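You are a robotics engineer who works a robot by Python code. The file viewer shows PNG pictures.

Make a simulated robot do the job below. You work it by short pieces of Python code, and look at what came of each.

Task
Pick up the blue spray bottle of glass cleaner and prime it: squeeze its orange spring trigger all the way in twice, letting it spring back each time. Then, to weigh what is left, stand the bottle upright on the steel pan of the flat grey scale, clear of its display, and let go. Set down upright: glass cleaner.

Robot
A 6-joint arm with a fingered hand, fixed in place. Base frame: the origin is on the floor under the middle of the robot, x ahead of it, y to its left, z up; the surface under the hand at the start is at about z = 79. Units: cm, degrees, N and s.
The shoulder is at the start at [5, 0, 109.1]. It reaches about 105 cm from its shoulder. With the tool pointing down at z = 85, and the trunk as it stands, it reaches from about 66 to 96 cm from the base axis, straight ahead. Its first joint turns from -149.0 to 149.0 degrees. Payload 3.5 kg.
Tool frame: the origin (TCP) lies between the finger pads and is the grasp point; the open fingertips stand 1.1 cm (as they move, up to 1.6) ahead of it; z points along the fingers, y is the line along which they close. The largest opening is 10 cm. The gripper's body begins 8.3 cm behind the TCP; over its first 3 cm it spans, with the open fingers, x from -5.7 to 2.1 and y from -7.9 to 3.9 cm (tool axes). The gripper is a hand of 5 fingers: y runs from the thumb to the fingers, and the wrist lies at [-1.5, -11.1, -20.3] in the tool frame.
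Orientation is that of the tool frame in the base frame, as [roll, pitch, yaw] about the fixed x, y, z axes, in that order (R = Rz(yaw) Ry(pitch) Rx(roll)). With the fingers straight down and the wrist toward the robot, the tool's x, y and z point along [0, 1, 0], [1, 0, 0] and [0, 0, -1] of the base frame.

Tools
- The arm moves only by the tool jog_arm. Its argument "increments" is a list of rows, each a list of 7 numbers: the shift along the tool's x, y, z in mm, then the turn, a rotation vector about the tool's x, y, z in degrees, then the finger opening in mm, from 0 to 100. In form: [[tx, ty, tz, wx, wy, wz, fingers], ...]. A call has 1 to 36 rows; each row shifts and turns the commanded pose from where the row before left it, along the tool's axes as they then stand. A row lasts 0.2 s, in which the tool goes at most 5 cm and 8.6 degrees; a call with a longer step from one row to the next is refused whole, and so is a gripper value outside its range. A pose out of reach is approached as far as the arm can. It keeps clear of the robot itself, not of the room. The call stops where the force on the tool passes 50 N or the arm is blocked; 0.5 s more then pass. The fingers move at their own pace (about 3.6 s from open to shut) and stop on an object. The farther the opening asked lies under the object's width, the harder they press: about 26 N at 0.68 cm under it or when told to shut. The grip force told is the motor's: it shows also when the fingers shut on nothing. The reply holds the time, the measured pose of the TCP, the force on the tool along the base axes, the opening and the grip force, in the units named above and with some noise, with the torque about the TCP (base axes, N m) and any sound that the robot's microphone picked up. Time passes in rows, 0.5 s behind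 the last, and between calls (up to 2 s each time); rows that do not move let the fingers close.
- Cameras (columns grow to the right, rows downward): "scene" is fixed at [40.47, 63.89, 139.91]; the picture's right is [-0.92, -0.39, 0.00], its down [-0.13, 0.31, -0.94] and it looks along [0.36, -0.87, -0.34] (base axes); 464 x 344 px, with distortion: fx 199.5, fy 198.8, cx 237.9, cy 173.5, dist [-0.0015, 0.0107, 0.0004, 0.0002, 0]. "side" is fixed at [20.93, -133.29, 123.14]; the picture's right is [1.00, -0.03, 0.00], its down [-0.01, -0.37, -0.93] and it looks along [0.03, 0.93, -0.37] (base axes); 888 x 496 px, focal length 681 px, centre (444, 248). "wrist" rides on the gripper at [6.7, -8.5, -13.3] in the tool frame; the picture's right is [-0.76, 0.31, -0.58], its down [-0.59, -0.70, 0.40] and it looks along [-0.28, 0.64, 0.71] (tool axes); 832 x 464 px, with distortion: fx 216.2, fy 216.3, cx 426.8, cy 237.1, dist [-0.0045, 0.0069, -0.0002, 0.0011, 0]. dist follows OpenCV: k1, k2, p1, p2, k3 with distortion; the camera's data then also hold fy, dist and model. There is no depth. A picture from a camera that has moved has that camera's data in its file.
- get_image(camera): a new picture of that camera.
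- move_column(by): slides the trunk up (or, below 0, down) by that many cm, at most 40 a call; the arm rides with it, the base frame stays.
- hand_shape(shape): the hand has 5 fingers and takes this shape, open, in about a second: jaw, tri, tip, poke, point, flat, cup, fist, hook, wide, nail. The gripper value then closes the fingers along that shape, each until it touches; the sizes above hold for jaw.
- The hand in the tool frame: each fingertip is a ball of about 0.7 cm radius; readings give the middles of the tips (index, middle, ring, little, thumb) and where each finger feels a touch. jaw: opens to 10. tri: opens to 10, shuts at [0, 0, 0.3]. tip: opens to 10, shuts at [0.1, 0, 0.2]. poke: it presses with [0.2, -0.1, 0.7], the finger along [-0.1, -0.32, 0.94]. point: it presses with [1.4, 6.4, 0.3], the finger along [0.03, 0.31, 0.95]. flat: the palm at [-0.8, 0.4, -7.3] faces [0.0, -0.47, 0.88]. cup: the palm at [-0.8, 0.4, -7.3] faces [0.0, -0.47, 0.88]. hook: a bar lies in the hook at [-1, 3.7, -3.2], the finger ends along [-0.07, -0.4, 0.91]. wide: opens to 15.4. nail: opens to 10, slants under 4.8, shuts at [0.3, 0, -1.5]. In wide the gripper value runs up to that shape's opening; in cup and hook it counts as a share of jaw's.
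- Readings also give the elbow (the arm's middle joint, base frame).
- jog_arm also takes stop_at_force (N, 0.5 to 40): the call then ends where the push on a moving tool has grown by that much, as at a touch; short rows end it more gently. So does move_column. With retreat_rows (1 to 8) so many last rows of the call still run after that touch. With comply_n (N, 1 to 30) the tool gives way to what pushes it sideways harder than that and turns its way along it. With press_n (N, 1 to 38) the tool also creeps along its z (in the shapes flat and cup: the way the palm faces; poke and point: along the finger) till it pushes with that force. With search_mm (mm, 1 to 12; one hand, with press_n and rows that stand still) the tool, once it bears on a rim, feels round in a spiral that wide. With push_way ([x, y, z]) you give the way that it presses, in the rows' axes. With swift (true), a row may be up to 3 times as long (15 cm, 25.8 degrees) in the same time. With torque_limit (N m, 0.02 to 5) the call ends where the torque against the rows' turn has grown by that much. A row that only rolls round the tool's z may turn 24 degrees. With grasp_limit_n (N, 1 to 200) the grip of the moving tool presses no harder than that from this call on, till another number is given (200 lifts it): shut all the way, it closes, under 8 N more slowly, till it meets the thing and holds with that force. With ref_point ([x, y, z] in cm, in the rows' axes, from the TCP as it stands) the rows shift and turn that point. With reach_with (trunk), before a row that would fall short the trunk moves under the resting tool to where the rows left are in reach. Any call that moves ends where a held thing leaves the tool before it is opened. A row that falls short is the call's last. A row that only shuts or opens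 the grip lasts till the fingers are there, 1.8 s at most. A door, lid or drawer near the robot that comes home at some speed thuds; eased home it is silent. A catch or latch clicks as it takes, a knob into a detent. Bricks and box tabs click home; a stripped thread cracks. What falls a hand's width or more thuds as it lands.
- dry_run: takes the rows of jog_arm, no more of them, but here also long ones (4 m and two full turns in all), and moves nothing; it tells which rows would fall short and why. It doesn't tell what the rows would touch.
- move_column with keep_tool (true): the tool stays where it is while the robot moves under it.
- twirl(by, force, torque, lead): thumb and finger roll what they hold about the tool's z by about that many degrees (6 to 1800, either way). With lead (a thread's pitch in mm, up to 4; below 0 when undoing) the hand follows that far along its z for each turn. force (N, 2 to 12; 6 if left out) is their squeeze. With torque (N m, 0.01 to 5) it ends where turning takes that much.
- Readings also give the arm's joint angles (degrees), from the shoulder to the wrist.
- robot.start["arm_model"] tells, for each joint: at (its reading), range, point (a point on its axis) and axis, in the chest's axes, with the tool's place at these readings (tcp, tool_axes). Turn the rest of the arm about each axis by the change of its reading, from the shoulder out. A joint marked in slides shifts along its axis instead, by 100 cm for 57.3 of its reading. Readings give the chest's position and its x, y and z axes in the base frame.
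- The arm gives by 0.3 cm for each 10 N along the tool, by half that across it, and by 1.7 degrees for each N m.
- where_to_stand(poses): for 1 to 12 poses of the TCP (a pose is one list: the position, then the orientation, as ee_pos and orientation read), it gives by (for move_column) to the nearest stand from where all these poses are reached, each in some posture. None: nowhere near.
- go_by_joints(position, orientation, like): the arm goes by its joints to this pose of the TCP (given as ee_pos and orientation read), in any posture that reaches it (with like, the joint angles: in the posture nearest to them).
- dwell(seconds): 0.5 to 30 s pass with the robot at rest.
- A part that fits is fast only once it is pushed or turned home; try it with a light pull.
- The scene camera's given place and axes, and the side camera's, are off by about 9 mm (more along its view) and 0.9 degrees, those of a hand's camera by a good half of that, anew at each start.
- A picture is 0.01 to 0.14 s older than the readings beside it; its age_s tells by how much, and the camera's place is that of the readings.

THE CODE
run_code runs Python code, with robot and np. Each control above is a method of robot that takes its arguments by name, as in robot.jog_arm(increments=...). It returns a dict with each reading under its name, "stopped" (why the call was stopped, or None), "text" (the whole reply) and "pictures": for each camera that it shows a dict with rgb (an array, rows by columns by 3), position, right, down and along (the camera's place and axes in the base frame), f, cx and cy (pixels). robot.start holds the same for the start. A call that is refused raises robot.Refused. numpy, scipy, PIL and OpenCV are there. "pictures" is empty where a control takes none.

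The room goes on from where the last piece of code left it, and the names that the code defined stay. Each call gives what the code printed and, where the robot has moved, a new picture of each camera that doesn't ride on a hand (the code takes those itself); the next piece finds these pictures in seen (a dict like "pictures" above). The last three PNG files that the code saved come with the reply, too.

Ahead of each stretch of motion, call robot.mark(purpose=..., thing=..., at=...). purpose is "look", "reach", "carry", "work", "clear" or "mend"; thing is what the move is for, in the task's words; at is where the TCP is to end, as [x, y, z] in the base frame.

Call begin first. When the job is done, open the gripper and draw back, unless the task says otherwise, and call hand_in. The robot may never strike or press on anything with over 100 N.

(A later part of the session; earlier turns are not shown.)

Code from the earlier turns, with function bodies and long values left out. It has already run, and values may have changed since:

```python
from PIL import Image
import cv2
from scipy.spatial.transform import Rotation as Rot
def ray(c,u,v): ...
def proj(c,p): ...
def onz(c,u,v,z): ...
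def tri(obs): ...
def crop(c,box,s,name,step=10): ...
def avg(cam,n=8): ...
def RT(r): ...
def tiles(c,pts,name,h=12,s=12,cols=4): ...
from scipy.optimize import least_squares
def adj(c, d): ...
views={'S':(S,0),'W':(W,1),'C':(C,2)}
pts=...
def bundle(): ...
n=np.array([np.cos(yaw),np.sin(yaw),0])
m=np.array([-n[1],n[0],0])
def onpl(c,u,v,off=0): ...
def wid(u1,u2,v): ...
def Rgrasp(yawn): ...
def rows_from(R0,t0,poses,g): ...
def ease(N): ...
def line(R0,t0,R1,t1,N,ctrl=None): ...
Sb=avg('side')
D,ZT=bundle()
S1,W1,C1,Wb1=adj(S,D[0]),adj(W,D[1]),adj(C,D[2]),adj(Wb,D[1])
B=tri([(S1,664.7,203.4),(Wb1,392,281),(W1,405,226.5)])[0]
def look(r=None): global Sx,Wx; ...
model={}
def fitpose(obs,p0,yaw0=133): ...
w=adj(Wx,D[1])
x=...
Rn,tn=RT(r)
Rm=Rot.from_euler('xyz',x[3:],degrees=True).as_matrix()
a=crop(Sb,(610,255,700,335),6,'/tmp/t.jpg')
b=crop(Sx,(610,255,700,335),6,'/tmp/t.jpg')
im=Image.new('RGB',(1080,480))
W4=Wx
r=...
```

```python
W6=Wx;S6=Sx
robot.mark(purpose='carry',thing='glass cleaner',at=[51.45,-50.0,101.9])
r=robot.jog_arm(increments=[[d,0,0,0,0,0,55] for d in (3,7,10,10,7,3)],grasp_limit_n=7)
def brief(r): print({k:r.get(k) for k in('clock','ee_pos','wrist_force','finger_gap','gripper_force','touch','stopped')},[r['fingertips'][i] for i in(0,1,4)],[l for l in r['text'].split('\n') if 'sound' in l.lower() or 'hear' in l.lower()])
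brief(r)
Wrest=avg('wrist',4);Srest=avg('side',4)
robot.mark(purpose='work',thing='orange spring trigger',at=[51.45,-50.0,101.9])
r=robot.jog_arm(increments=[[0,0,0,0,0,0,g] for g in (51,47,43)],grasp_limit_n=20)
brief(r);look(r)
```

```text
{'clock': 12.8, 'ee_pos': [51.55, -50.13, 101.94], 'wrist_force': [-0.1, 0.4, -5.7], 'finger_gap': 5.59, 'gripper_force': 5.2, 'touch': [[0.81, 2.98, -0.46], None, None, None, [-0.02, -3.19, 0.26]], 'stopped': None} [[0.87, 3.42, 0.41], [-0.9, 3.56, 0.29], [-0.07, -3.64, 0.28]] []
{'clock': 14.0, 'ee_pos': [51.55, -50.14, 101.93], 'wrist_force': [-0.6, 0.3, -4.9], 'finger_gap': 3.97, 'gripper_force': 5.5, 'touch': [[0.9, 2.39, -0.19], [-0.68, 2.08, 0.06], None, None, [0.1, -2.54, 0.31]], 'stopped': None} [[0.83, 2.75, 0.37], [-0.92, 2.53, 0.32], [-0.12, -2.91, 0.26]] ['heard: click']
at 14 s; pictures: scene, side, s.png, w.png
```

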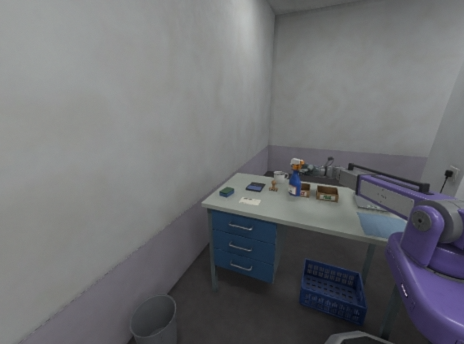

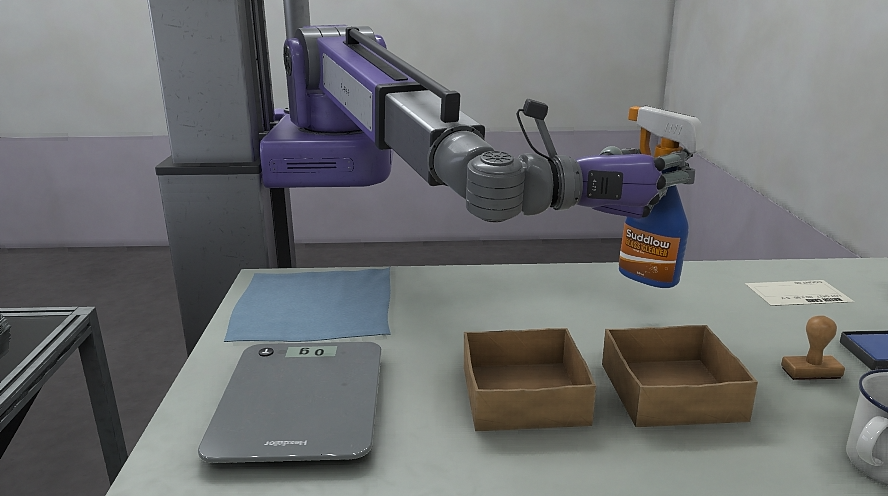

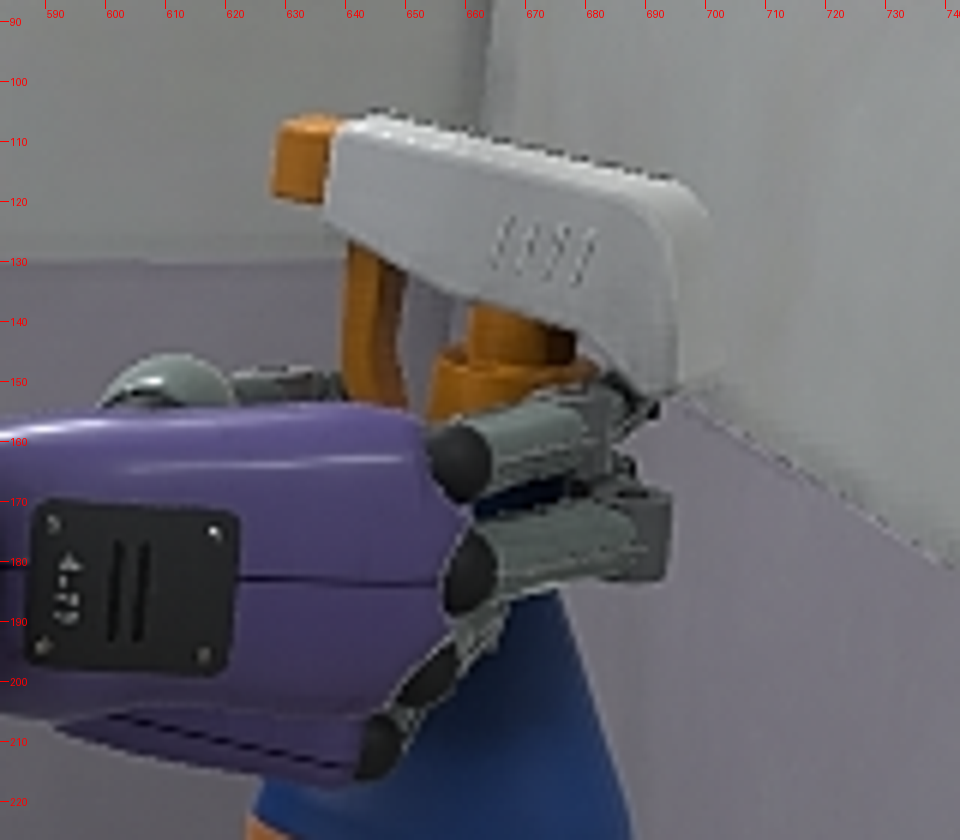

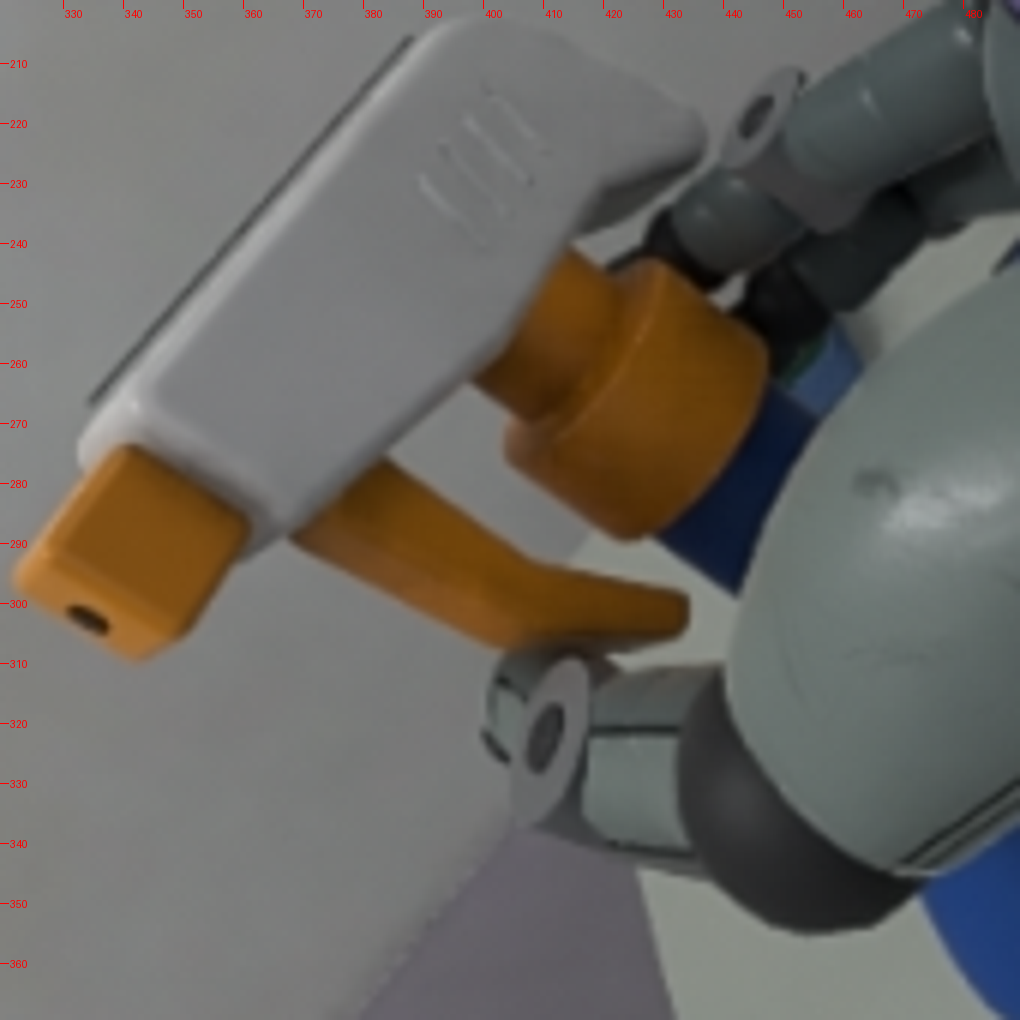

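```python
Wq1=Wx;Sq1=Sx
r=robot.jog_arm(increments=[[0,0,0,0,0,0,g] for g in (39,36)],grasp_limit_n=16)
brief(r);look(r)
```

```text
{'clock': 15.1, 'ee_pos': [51.55, -50.14, 101.95], 'wrist_force': [-1.5, 0.1, -4.8], 'finger_gap': 3.91, 'gripper_force': 14.2, 'touch': [[0.87, 2.38, -0.3], [-0.69, 2.07, 0.08], None, None, [0.02, -2.4, 0.31]], 'stopped': None} [[0.83, 2.75, 0.37], [-0.92, 2.53, 0.32], [-0.25, -2.77, 0.18]] []
at 15 s; pictures: scene, side, s.png, w.png
```

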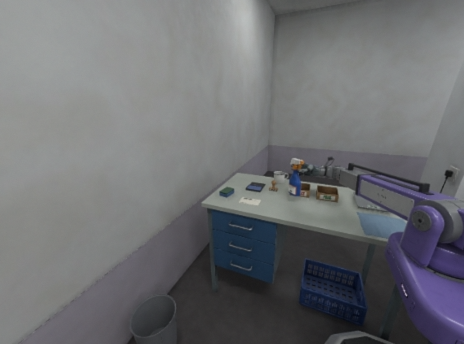

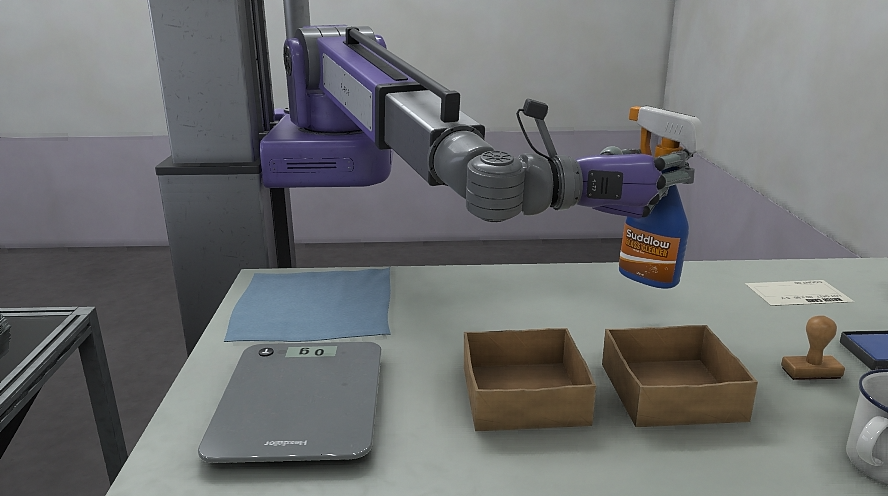

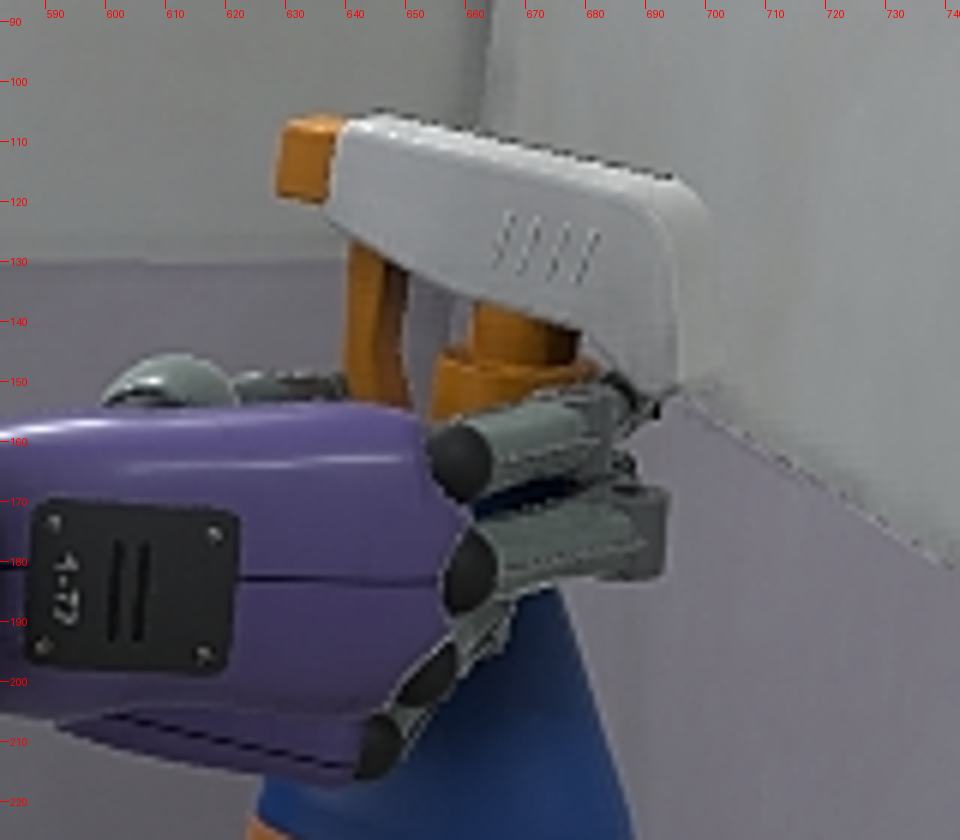

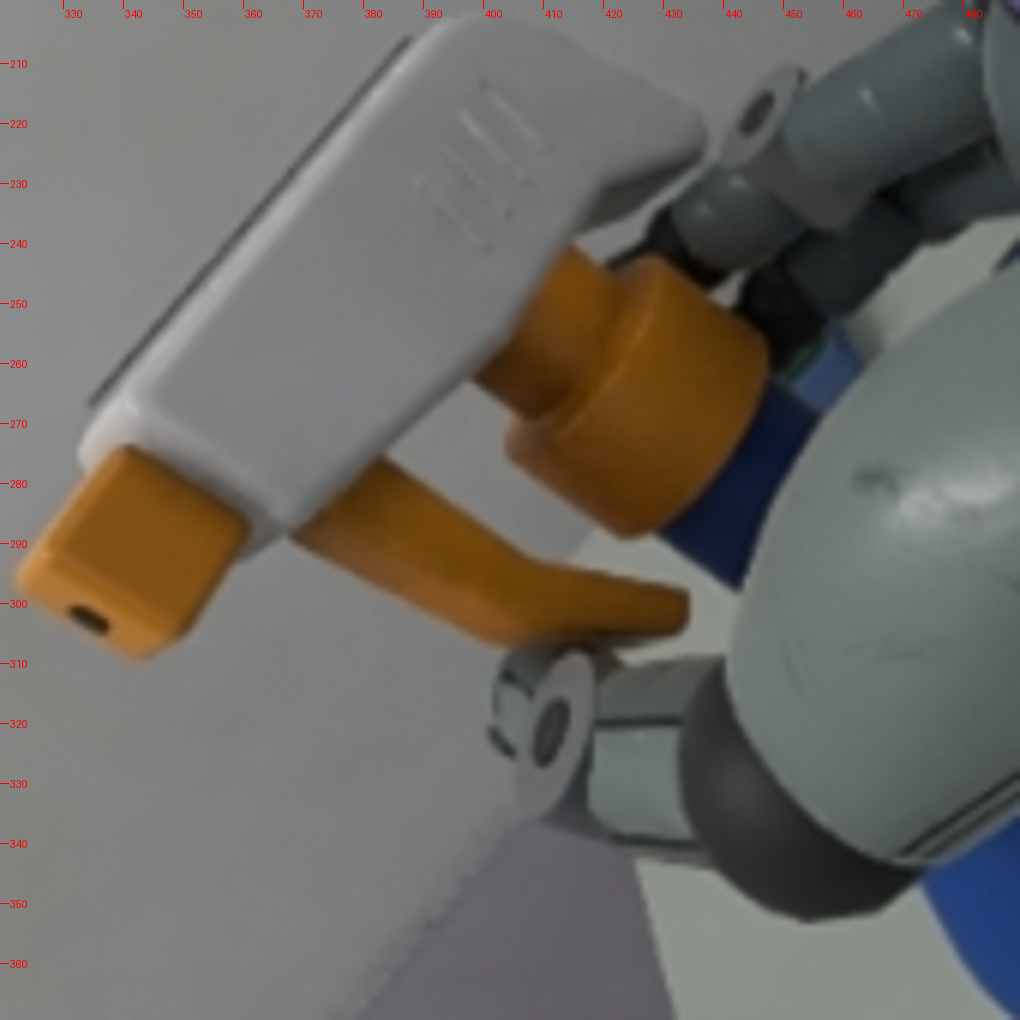

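```python
robot.mark(purpose='work',thing='orange spring trigger',at=[51.5,-50.1,101.9])
r=robot.jog_arm(increments=[[0,0,0,0,0,0,g] for g in (41,45,48.5,52,55.2)],grasp_limit_n=7)
brief(r);look(r)
```

```text
{'clock': 17.5, 'ee_pos': [51.48, -49.88, 101.93], 'wrist_force': [0.1, -0.2, 0.2], 'finger_gap': 5.6, 'gripper_force': 5.6, 'touch': [[1.29, 3.46, -1.3], [-0.63, 3.06, 0.22], None, None, [-0.01, -3.01, 0.31]], 'stopped': None} [[0.83, 3.67, 0.44], [-0.87, 3.43, 0.29], [-0.09, -3.59, 0.35]] []
at 17 s; pictures: scene, side, s.png, w.png
```

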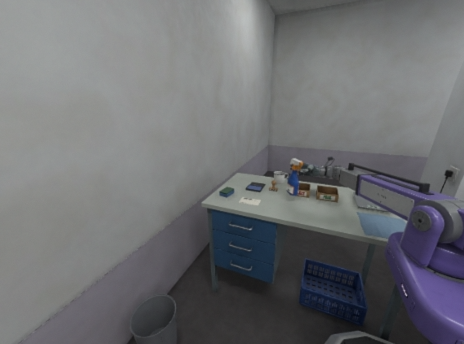

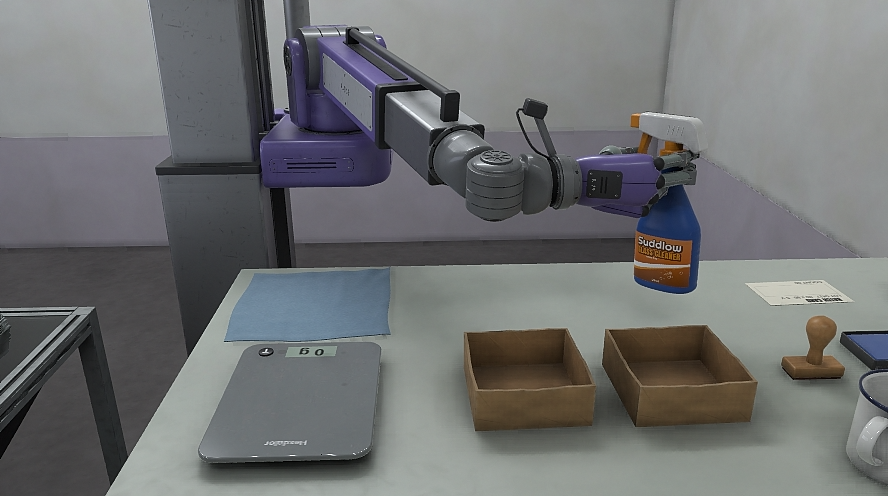

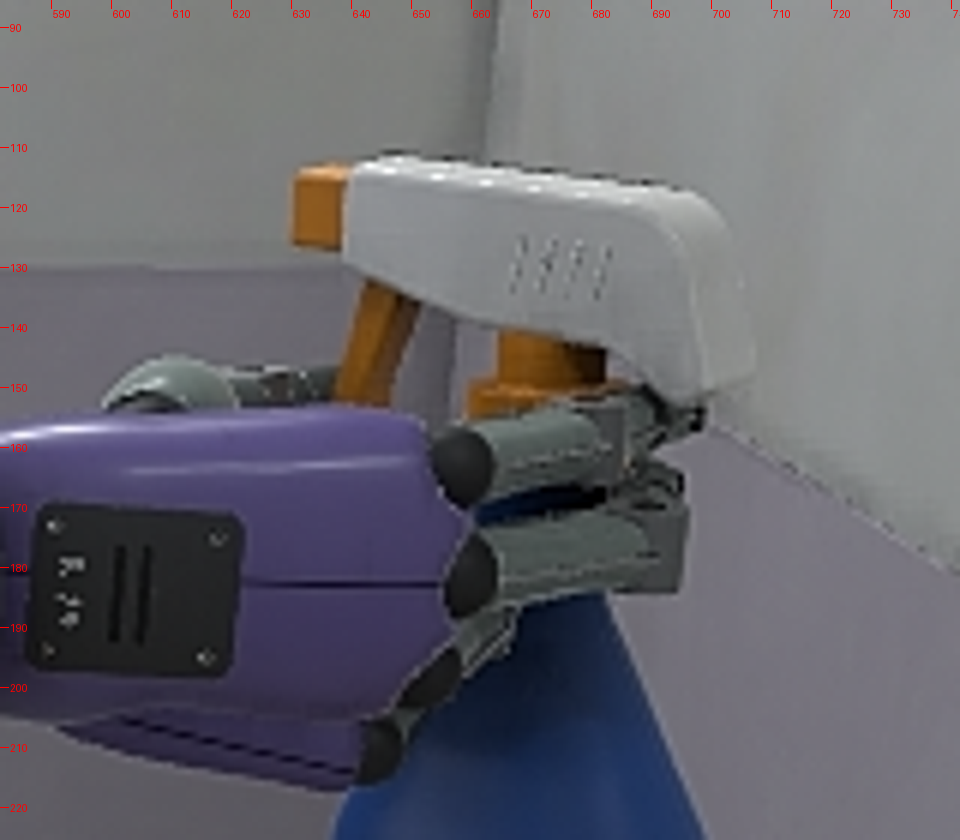

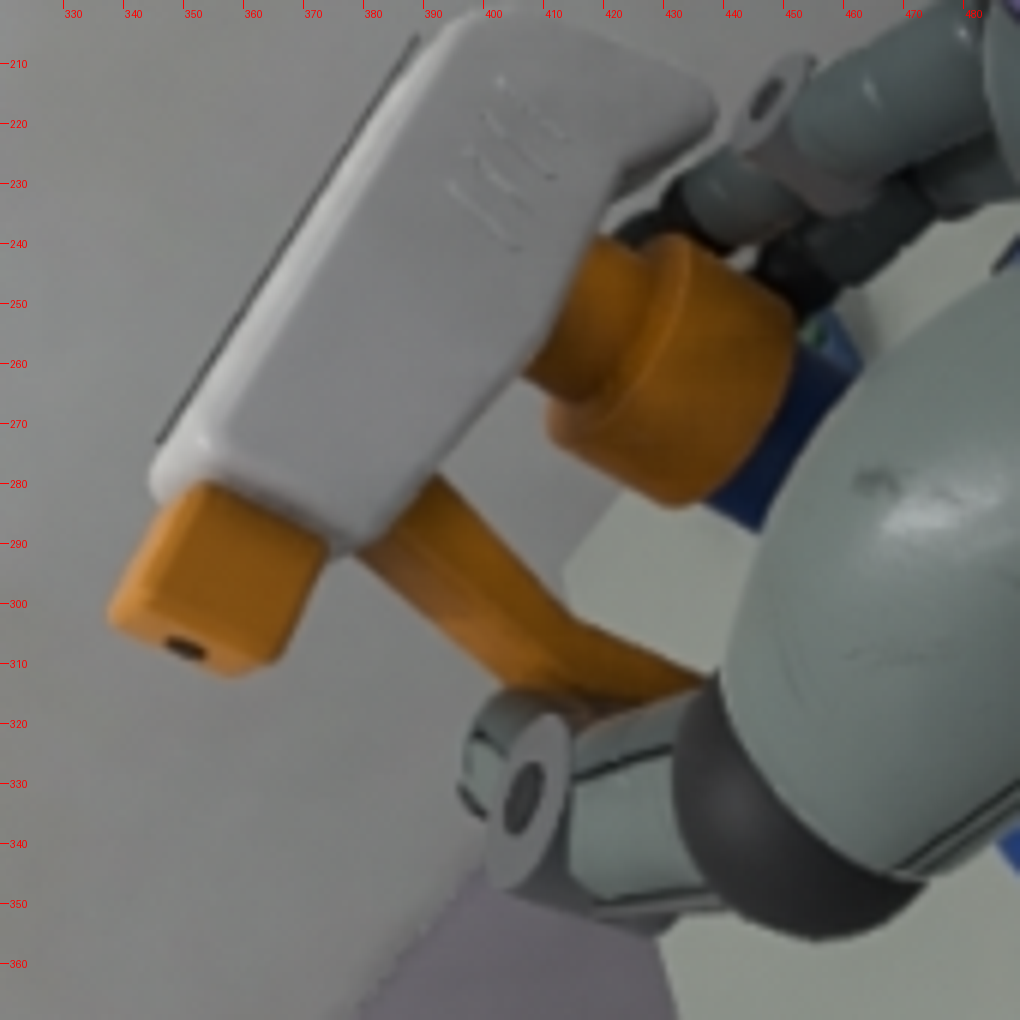

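```python
Wr1=Wx;Sr1=Sx
look(r)
print('change',np.abs(Wx['rgb'][200:330,320:470].astype(int)-Wr1['rgb'][200:330,320:470]).mean())
w=adj(Wr1,D[1])
x1=fitpose([('hole',w,(350.3,307.5)),('v1',w,(400,235)),('v4',w,(408,217.7)),('beak',w,(439,218)),('col',w,(431.5,261.5)),('v1',S1,(667.7,129.5)),('v4',S1,(682,131)),('hfl',S1,(638.3,129.7)),('beak',S1,(696.3,152.5))],[52,-51,102])
w0=adj(W4,D[1])
x0=fitpose([('hole',w0,(339.3,299)),('v1',w0,(395.7,231)),('v4',w0,(404.5,215)),('beak',w0,(435,218.5)),('col',w0,(425.5,261)),('v1',S1,(662,177)),('v4',S1,(676.3,179.3)),('hfl',S1,(632.8,174)),('beak',S1,(690,202))],[52,-51,96])
def rectify(w,x,off=.55):
    Rm=Rot.from_euler('xyz',x[3:],degrees=True).as_matrix()
    a,b=np.meshgrid(np.linspace(6.5,-4.5,550),np.linspace(6,-3,450))
    p=np.stack([a,np.full_like(a,off),b],-1).reshape(-1,3)@Rm.T+x[:3]-w['position']
    q=p@np.array([w['right'],w['down'],w['along']]).T
    K=np.array([[w['f'],0,w['cx']],[0,w['fy'],w['cy']],[0,0,1.]])
    uv=cv2.projectPoints(q,np.zeros(3),np.zeros(3),K,np.array(w['dist'],float))[0].reshape(450,550,2).astype(np.float32)
    im=cv2.remap(w['rgb'],uv[...,0],uv[...,1],cv2.INTER_CUBIC); im[::50]=200; im[:,::50]=200; return im
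Image.fromarray(np.hstack([rectify(w0,x0),rectify(w,x1)])).save('cmp.png')
```

```text
change 1.0666495726495726
pose [ 52.2  -51.62 102.34   1.14   4.77 132.75] rms 0.31
pose [ 52.06 -51.44  96.27  -0.01   1.17 135.47] rms 0.51
at 17 s; pictures: s.png, w.png, cmp.png
```

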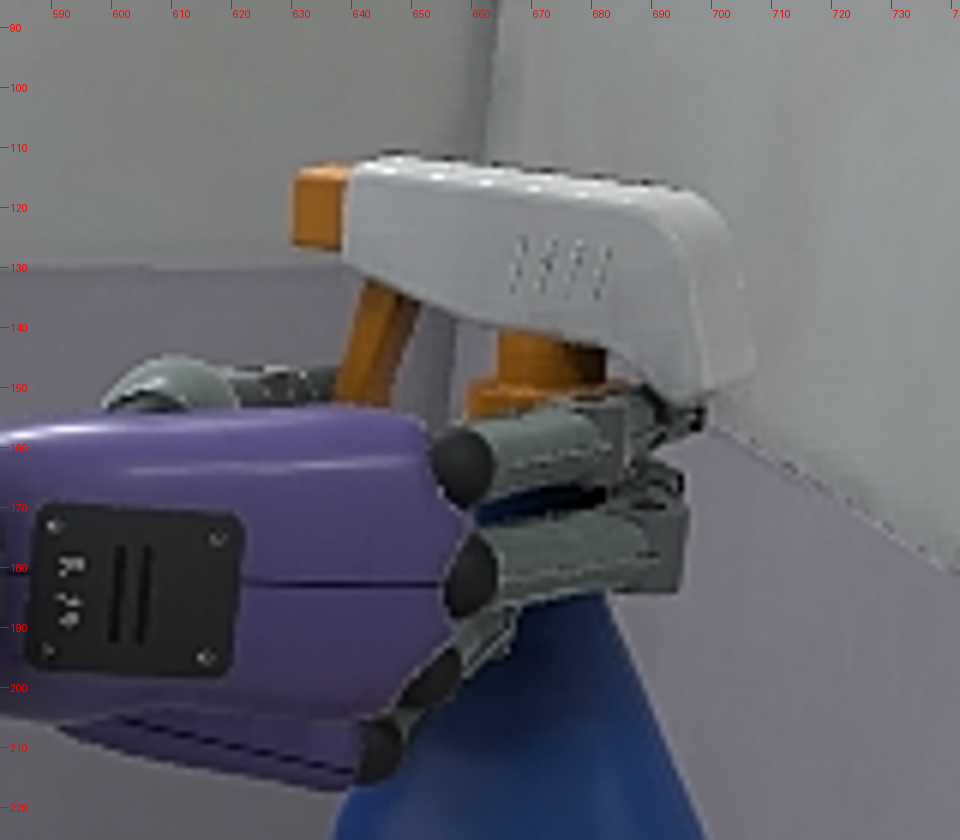

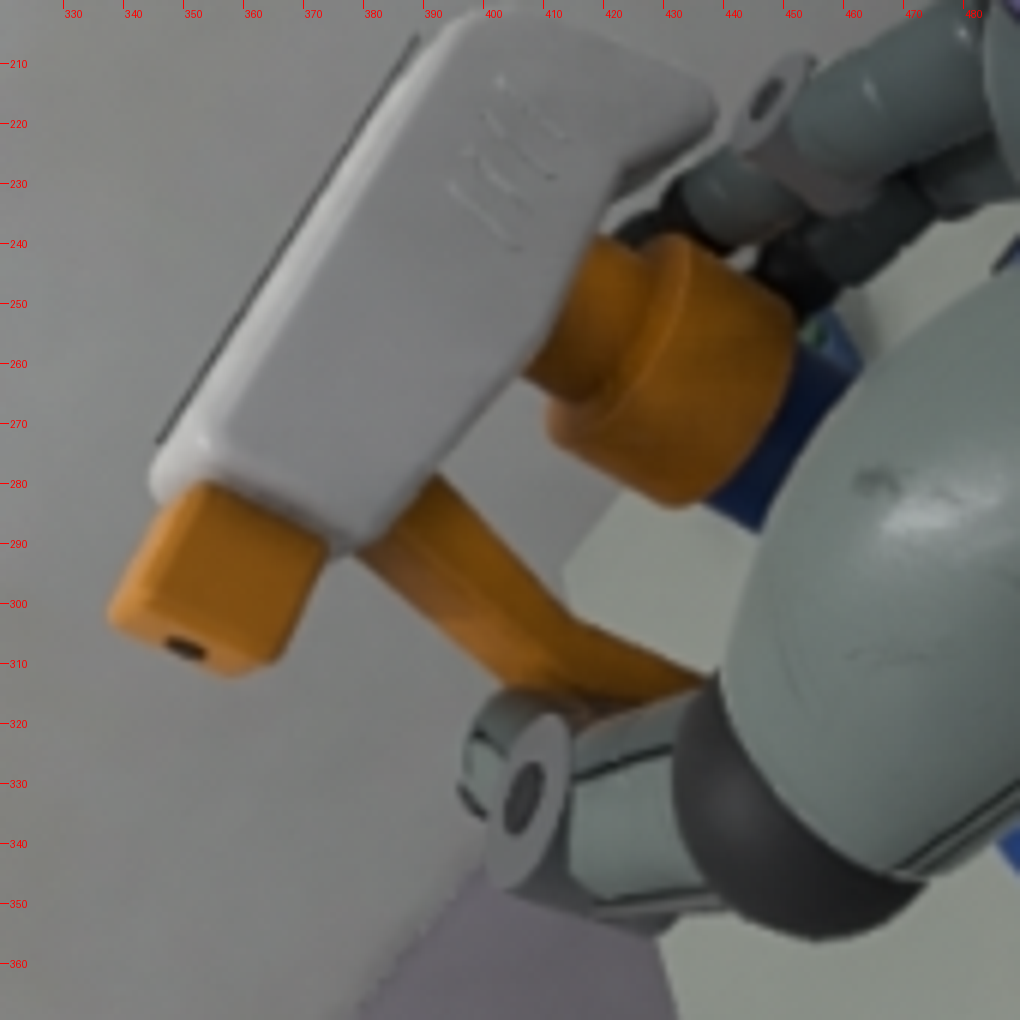

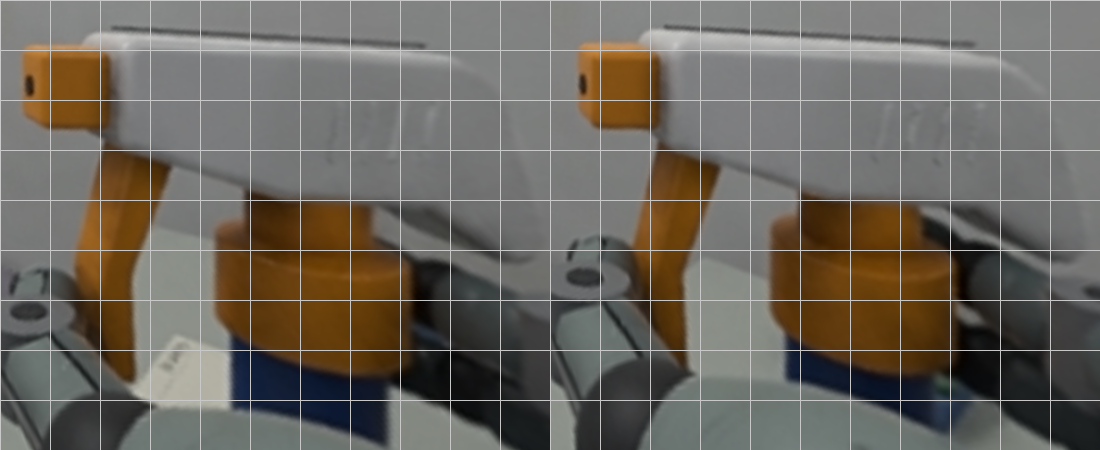

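```python
robot.mark(purpose='work',thing='orange spring trigger',at=[51.5,-50.1,101.9])
r=robot.jog_arm(increments=[[0,0,0,0,0,0,g] for g in (51,47,43,37)],grasp_limit_n=16)
brief(r);look(r)
```

```text
{'clock': 18.5, 'ee_pos': [51.48, -49.88, 101.93], 'wrist_force': [0.1, 0.4, 0.4], 'finger_gap': 4.5, 'gripper_force': 16.3, 'touch': [[0.76, 2.6, -0.26], [-0.72, 2.46, 0.11], None, None, [0.03, -2.42, 0.26]], 'stopped': None} [[0.74, 3.09, 0.43], [-0.9, 2.86, 0.32], [-0.25, -2.89, 0.35]] ['heard: click']
at 18 s; pictures: scene, side, s.png, w.png
```

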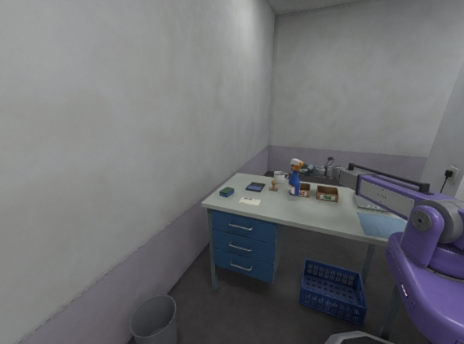

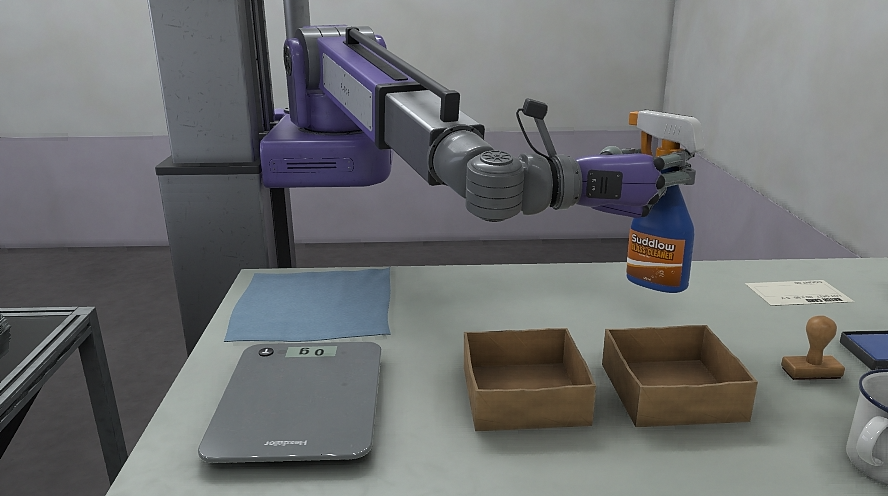

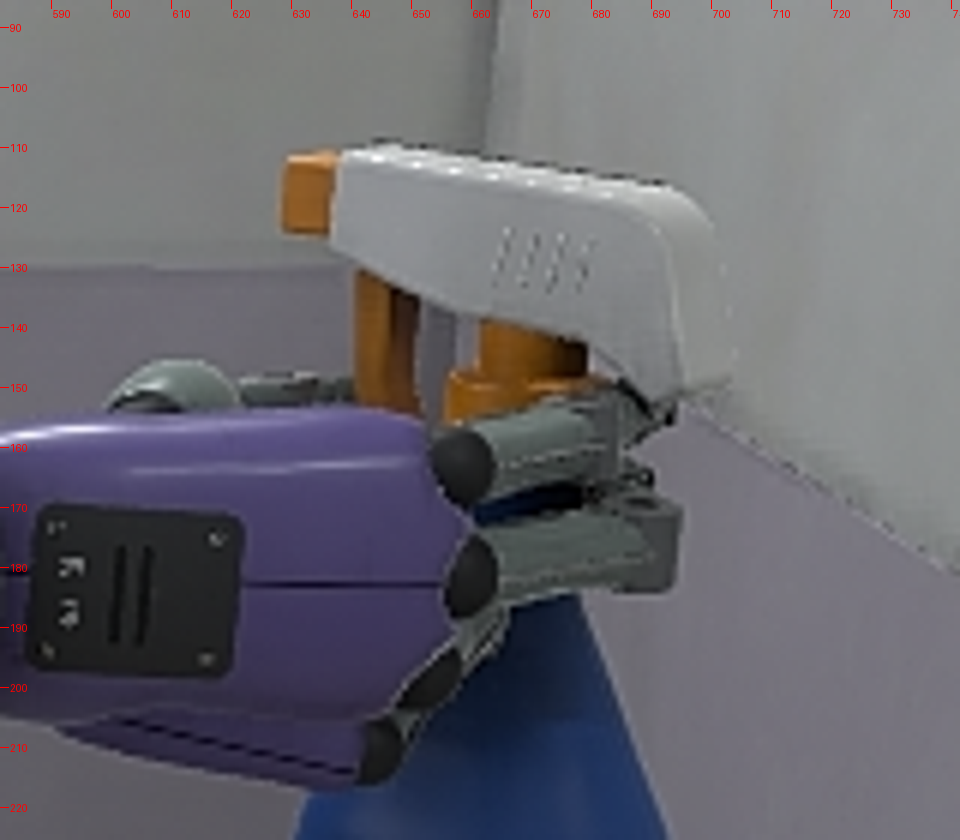

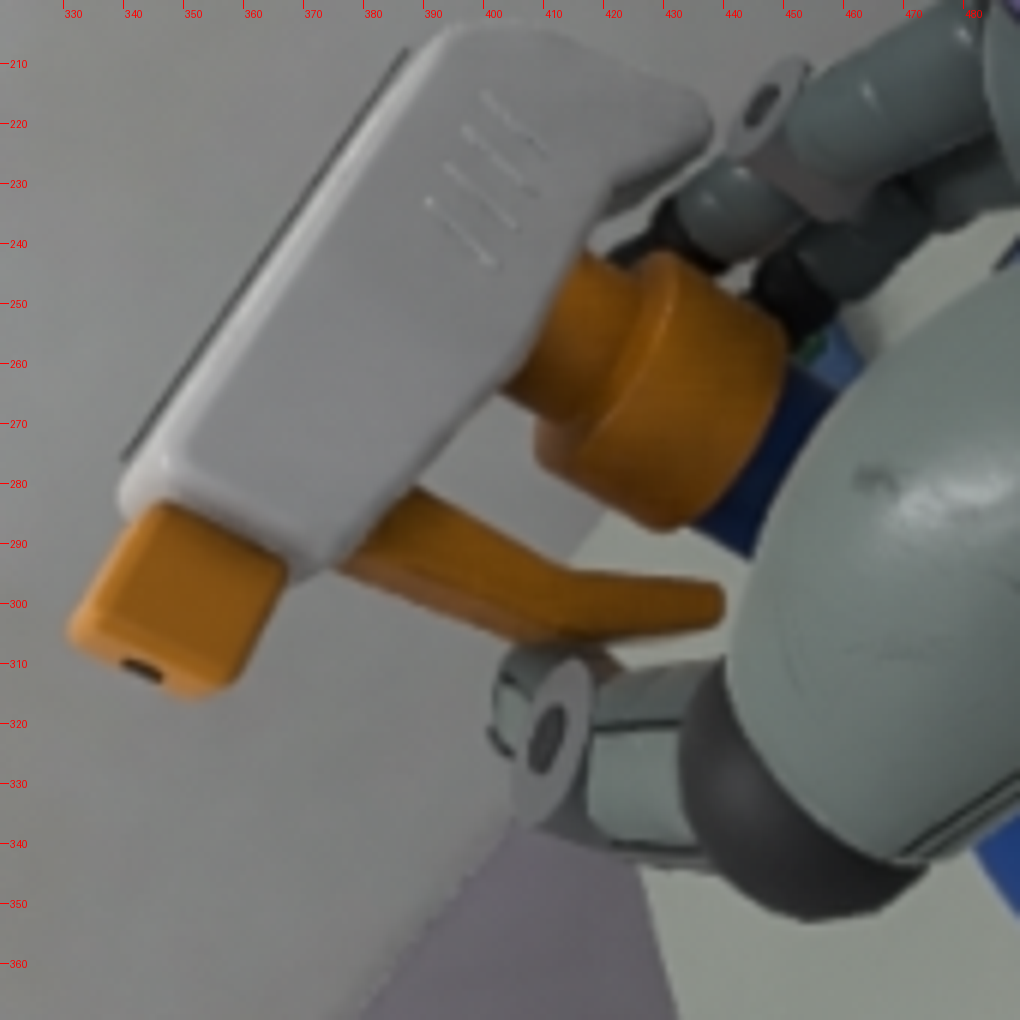

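```python
Wq2=Wx;Sq2=Sx
w=adj(Wq2,D[1])
x2=fitpose([('hole',w,(343,311)),('v1',w,(396,238.5)),('v4',w,(405.3,220.7)),('beak',w,(438,221)),('col',w,(429.5,264.5)),('v1',S1,(664.8,128.3)),('v4',S1,(679,129.7)),('hfl',S1,(636.3,127.7)),('beak',S1,(693,152.5))],[52,-51,102])
wq=adj(Wq1,D[1])
xq=fitpose([('hole',wq,(334,302.7)),('v1',wq,(394.7,235)),('v4',wq,(404.7,219)),('beak',wq,(437,223.5)),('col',wq,(425.3,266)),('v1',S1,(666.3,126.7)),('v4',S1,(680.3,129.5)),('hfl',S1,(636.3,123)),('beak',S1,(692,153))],[52,-51,102])
cmp1=np.hstack([rectify(wq,xq),rectify(w,x2)])
Image.fromarray(cmp1).save('cmp.png')
robot.mark(purpose='work',thing='orange spring trigger',at=[51.5,-50.1,101.9])
r=robot.jog_arm(increments=[[0,0,0,0,0,0,g] for g in (45,48.4,51.7,55)],grasp_limit_n=7)
brief(r);look(r)
```

```text
pose [ 51.87 -51.34 102.41   2.37   3.43 131.31] rms 0.41
pose [ 51.69 -51.2  102.53   1.63  -1.77 134.56] rms 0.44
{'clock': 19.8, 'ee_pos': [51.49, -49.88, 101.93], 'wrist_force': [0.2, 0.4, -0.2], 'finger_gap': 5.73, 'gripper_force': 1.5, 'touch': [[1.28, 3.72, -1.41], [-0.72, 3.11, 0.12], None, None, [-0.11, -2.97, 0.26]], 'stopped': None} [[0.8, 3.81, 0.42], [-1.06, 3.48, 0.27], [-0.24, -3.5, 0.35]] []
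at 20 s; pictures: scene, side, cmp.png, s.png, w.png
```

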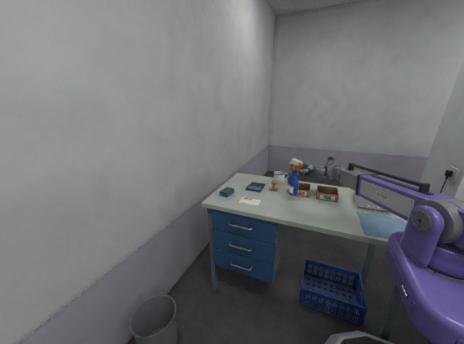

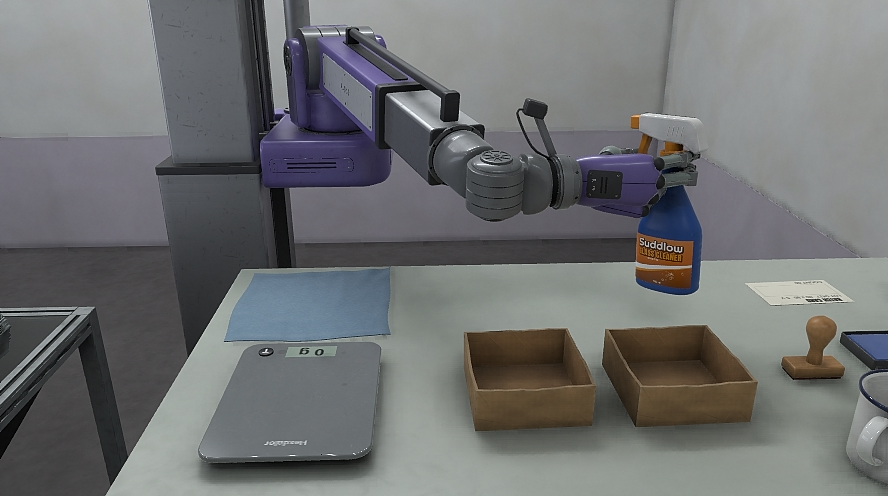

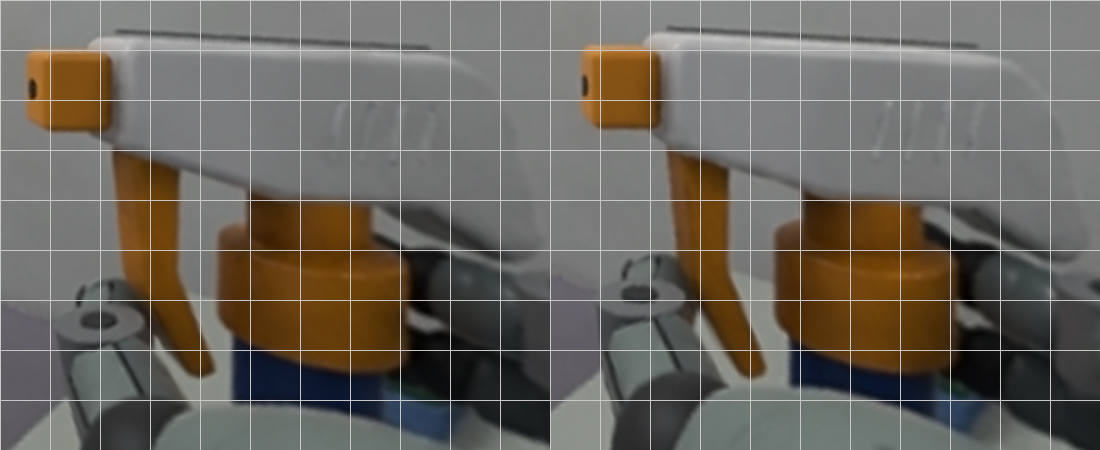

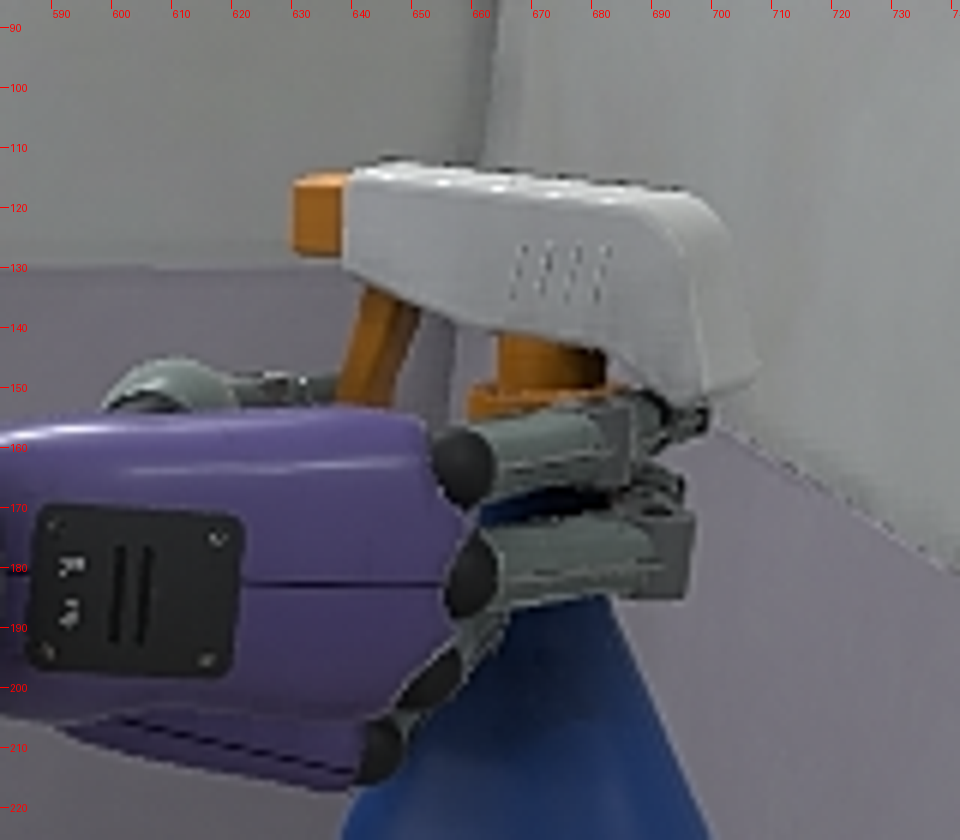

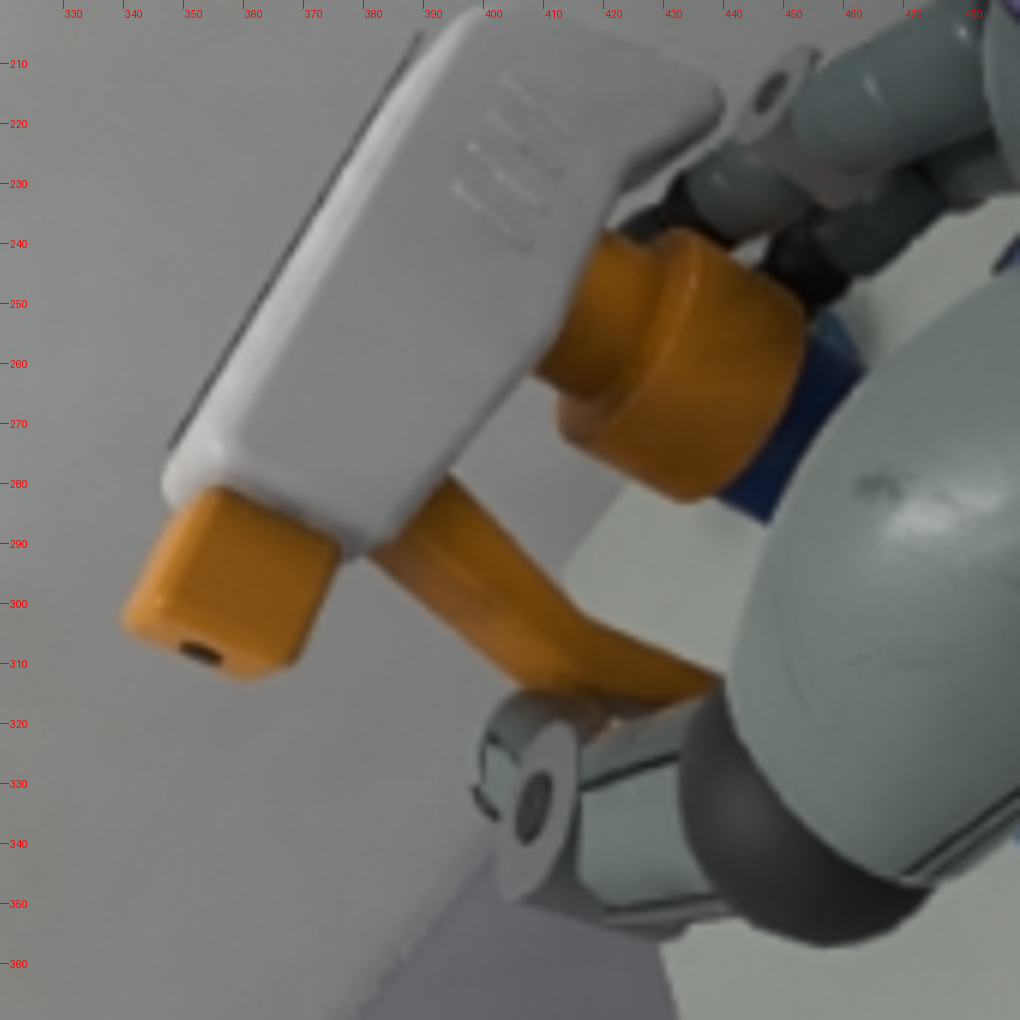

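```python
Wr2=Wx;Sr2=Sx
w=adj(Wr2,D[1])
x3=fitpose([('hole',w,(353,308.3)),('v1',w,(401.3,235.3)),('v4',w,(409.3,217.3)),('beak',w,(440,217)),('col',w,(433,260.7)),('v1',S1,(667.8,130.7)),('v4',S1,(681.8,131.5)),('hfl',S1,(638.2,130.5)),('beak',S1,(696.5,153))],[52,-51,102])
Image.fromarray(np.hstack([rectify(w0,x0),rectify(w,x3)])).save('cmp.png')
robot.mark(purpose='carry',thing='glass cleaner',at=[7.8,-69,97.8])
r=robot.jog_arm(increments=[[0,0,0,0,0,0,52]],grasp_limit_n=5)
brief(r);look(r)
```

```text
pose [ 52.22 -51.74 102.27   1.13   5.66 132.09] rms 0.32
{'clock': 20.6, 'ee_pos': [51.49, -49.88, 101.92], 'wrist_force': [0.1, -0.1, -0.3], 'finger_gap': 5.59, 'gripper_force': 5.7, 'touch': [[1.39, 3.72, -1.47], [-0.58, 3.17, 0.1], None, None, [-0.06, -2.96, 0.19]], 'stopped': None} [[0.79, 3.69, 0.4], [-0.93, 3.44, 0.45], [-0.14, -3.65, 0.37]] []
at 21 s; pictures: scene, side, cmp.png, s.png, w.png
```

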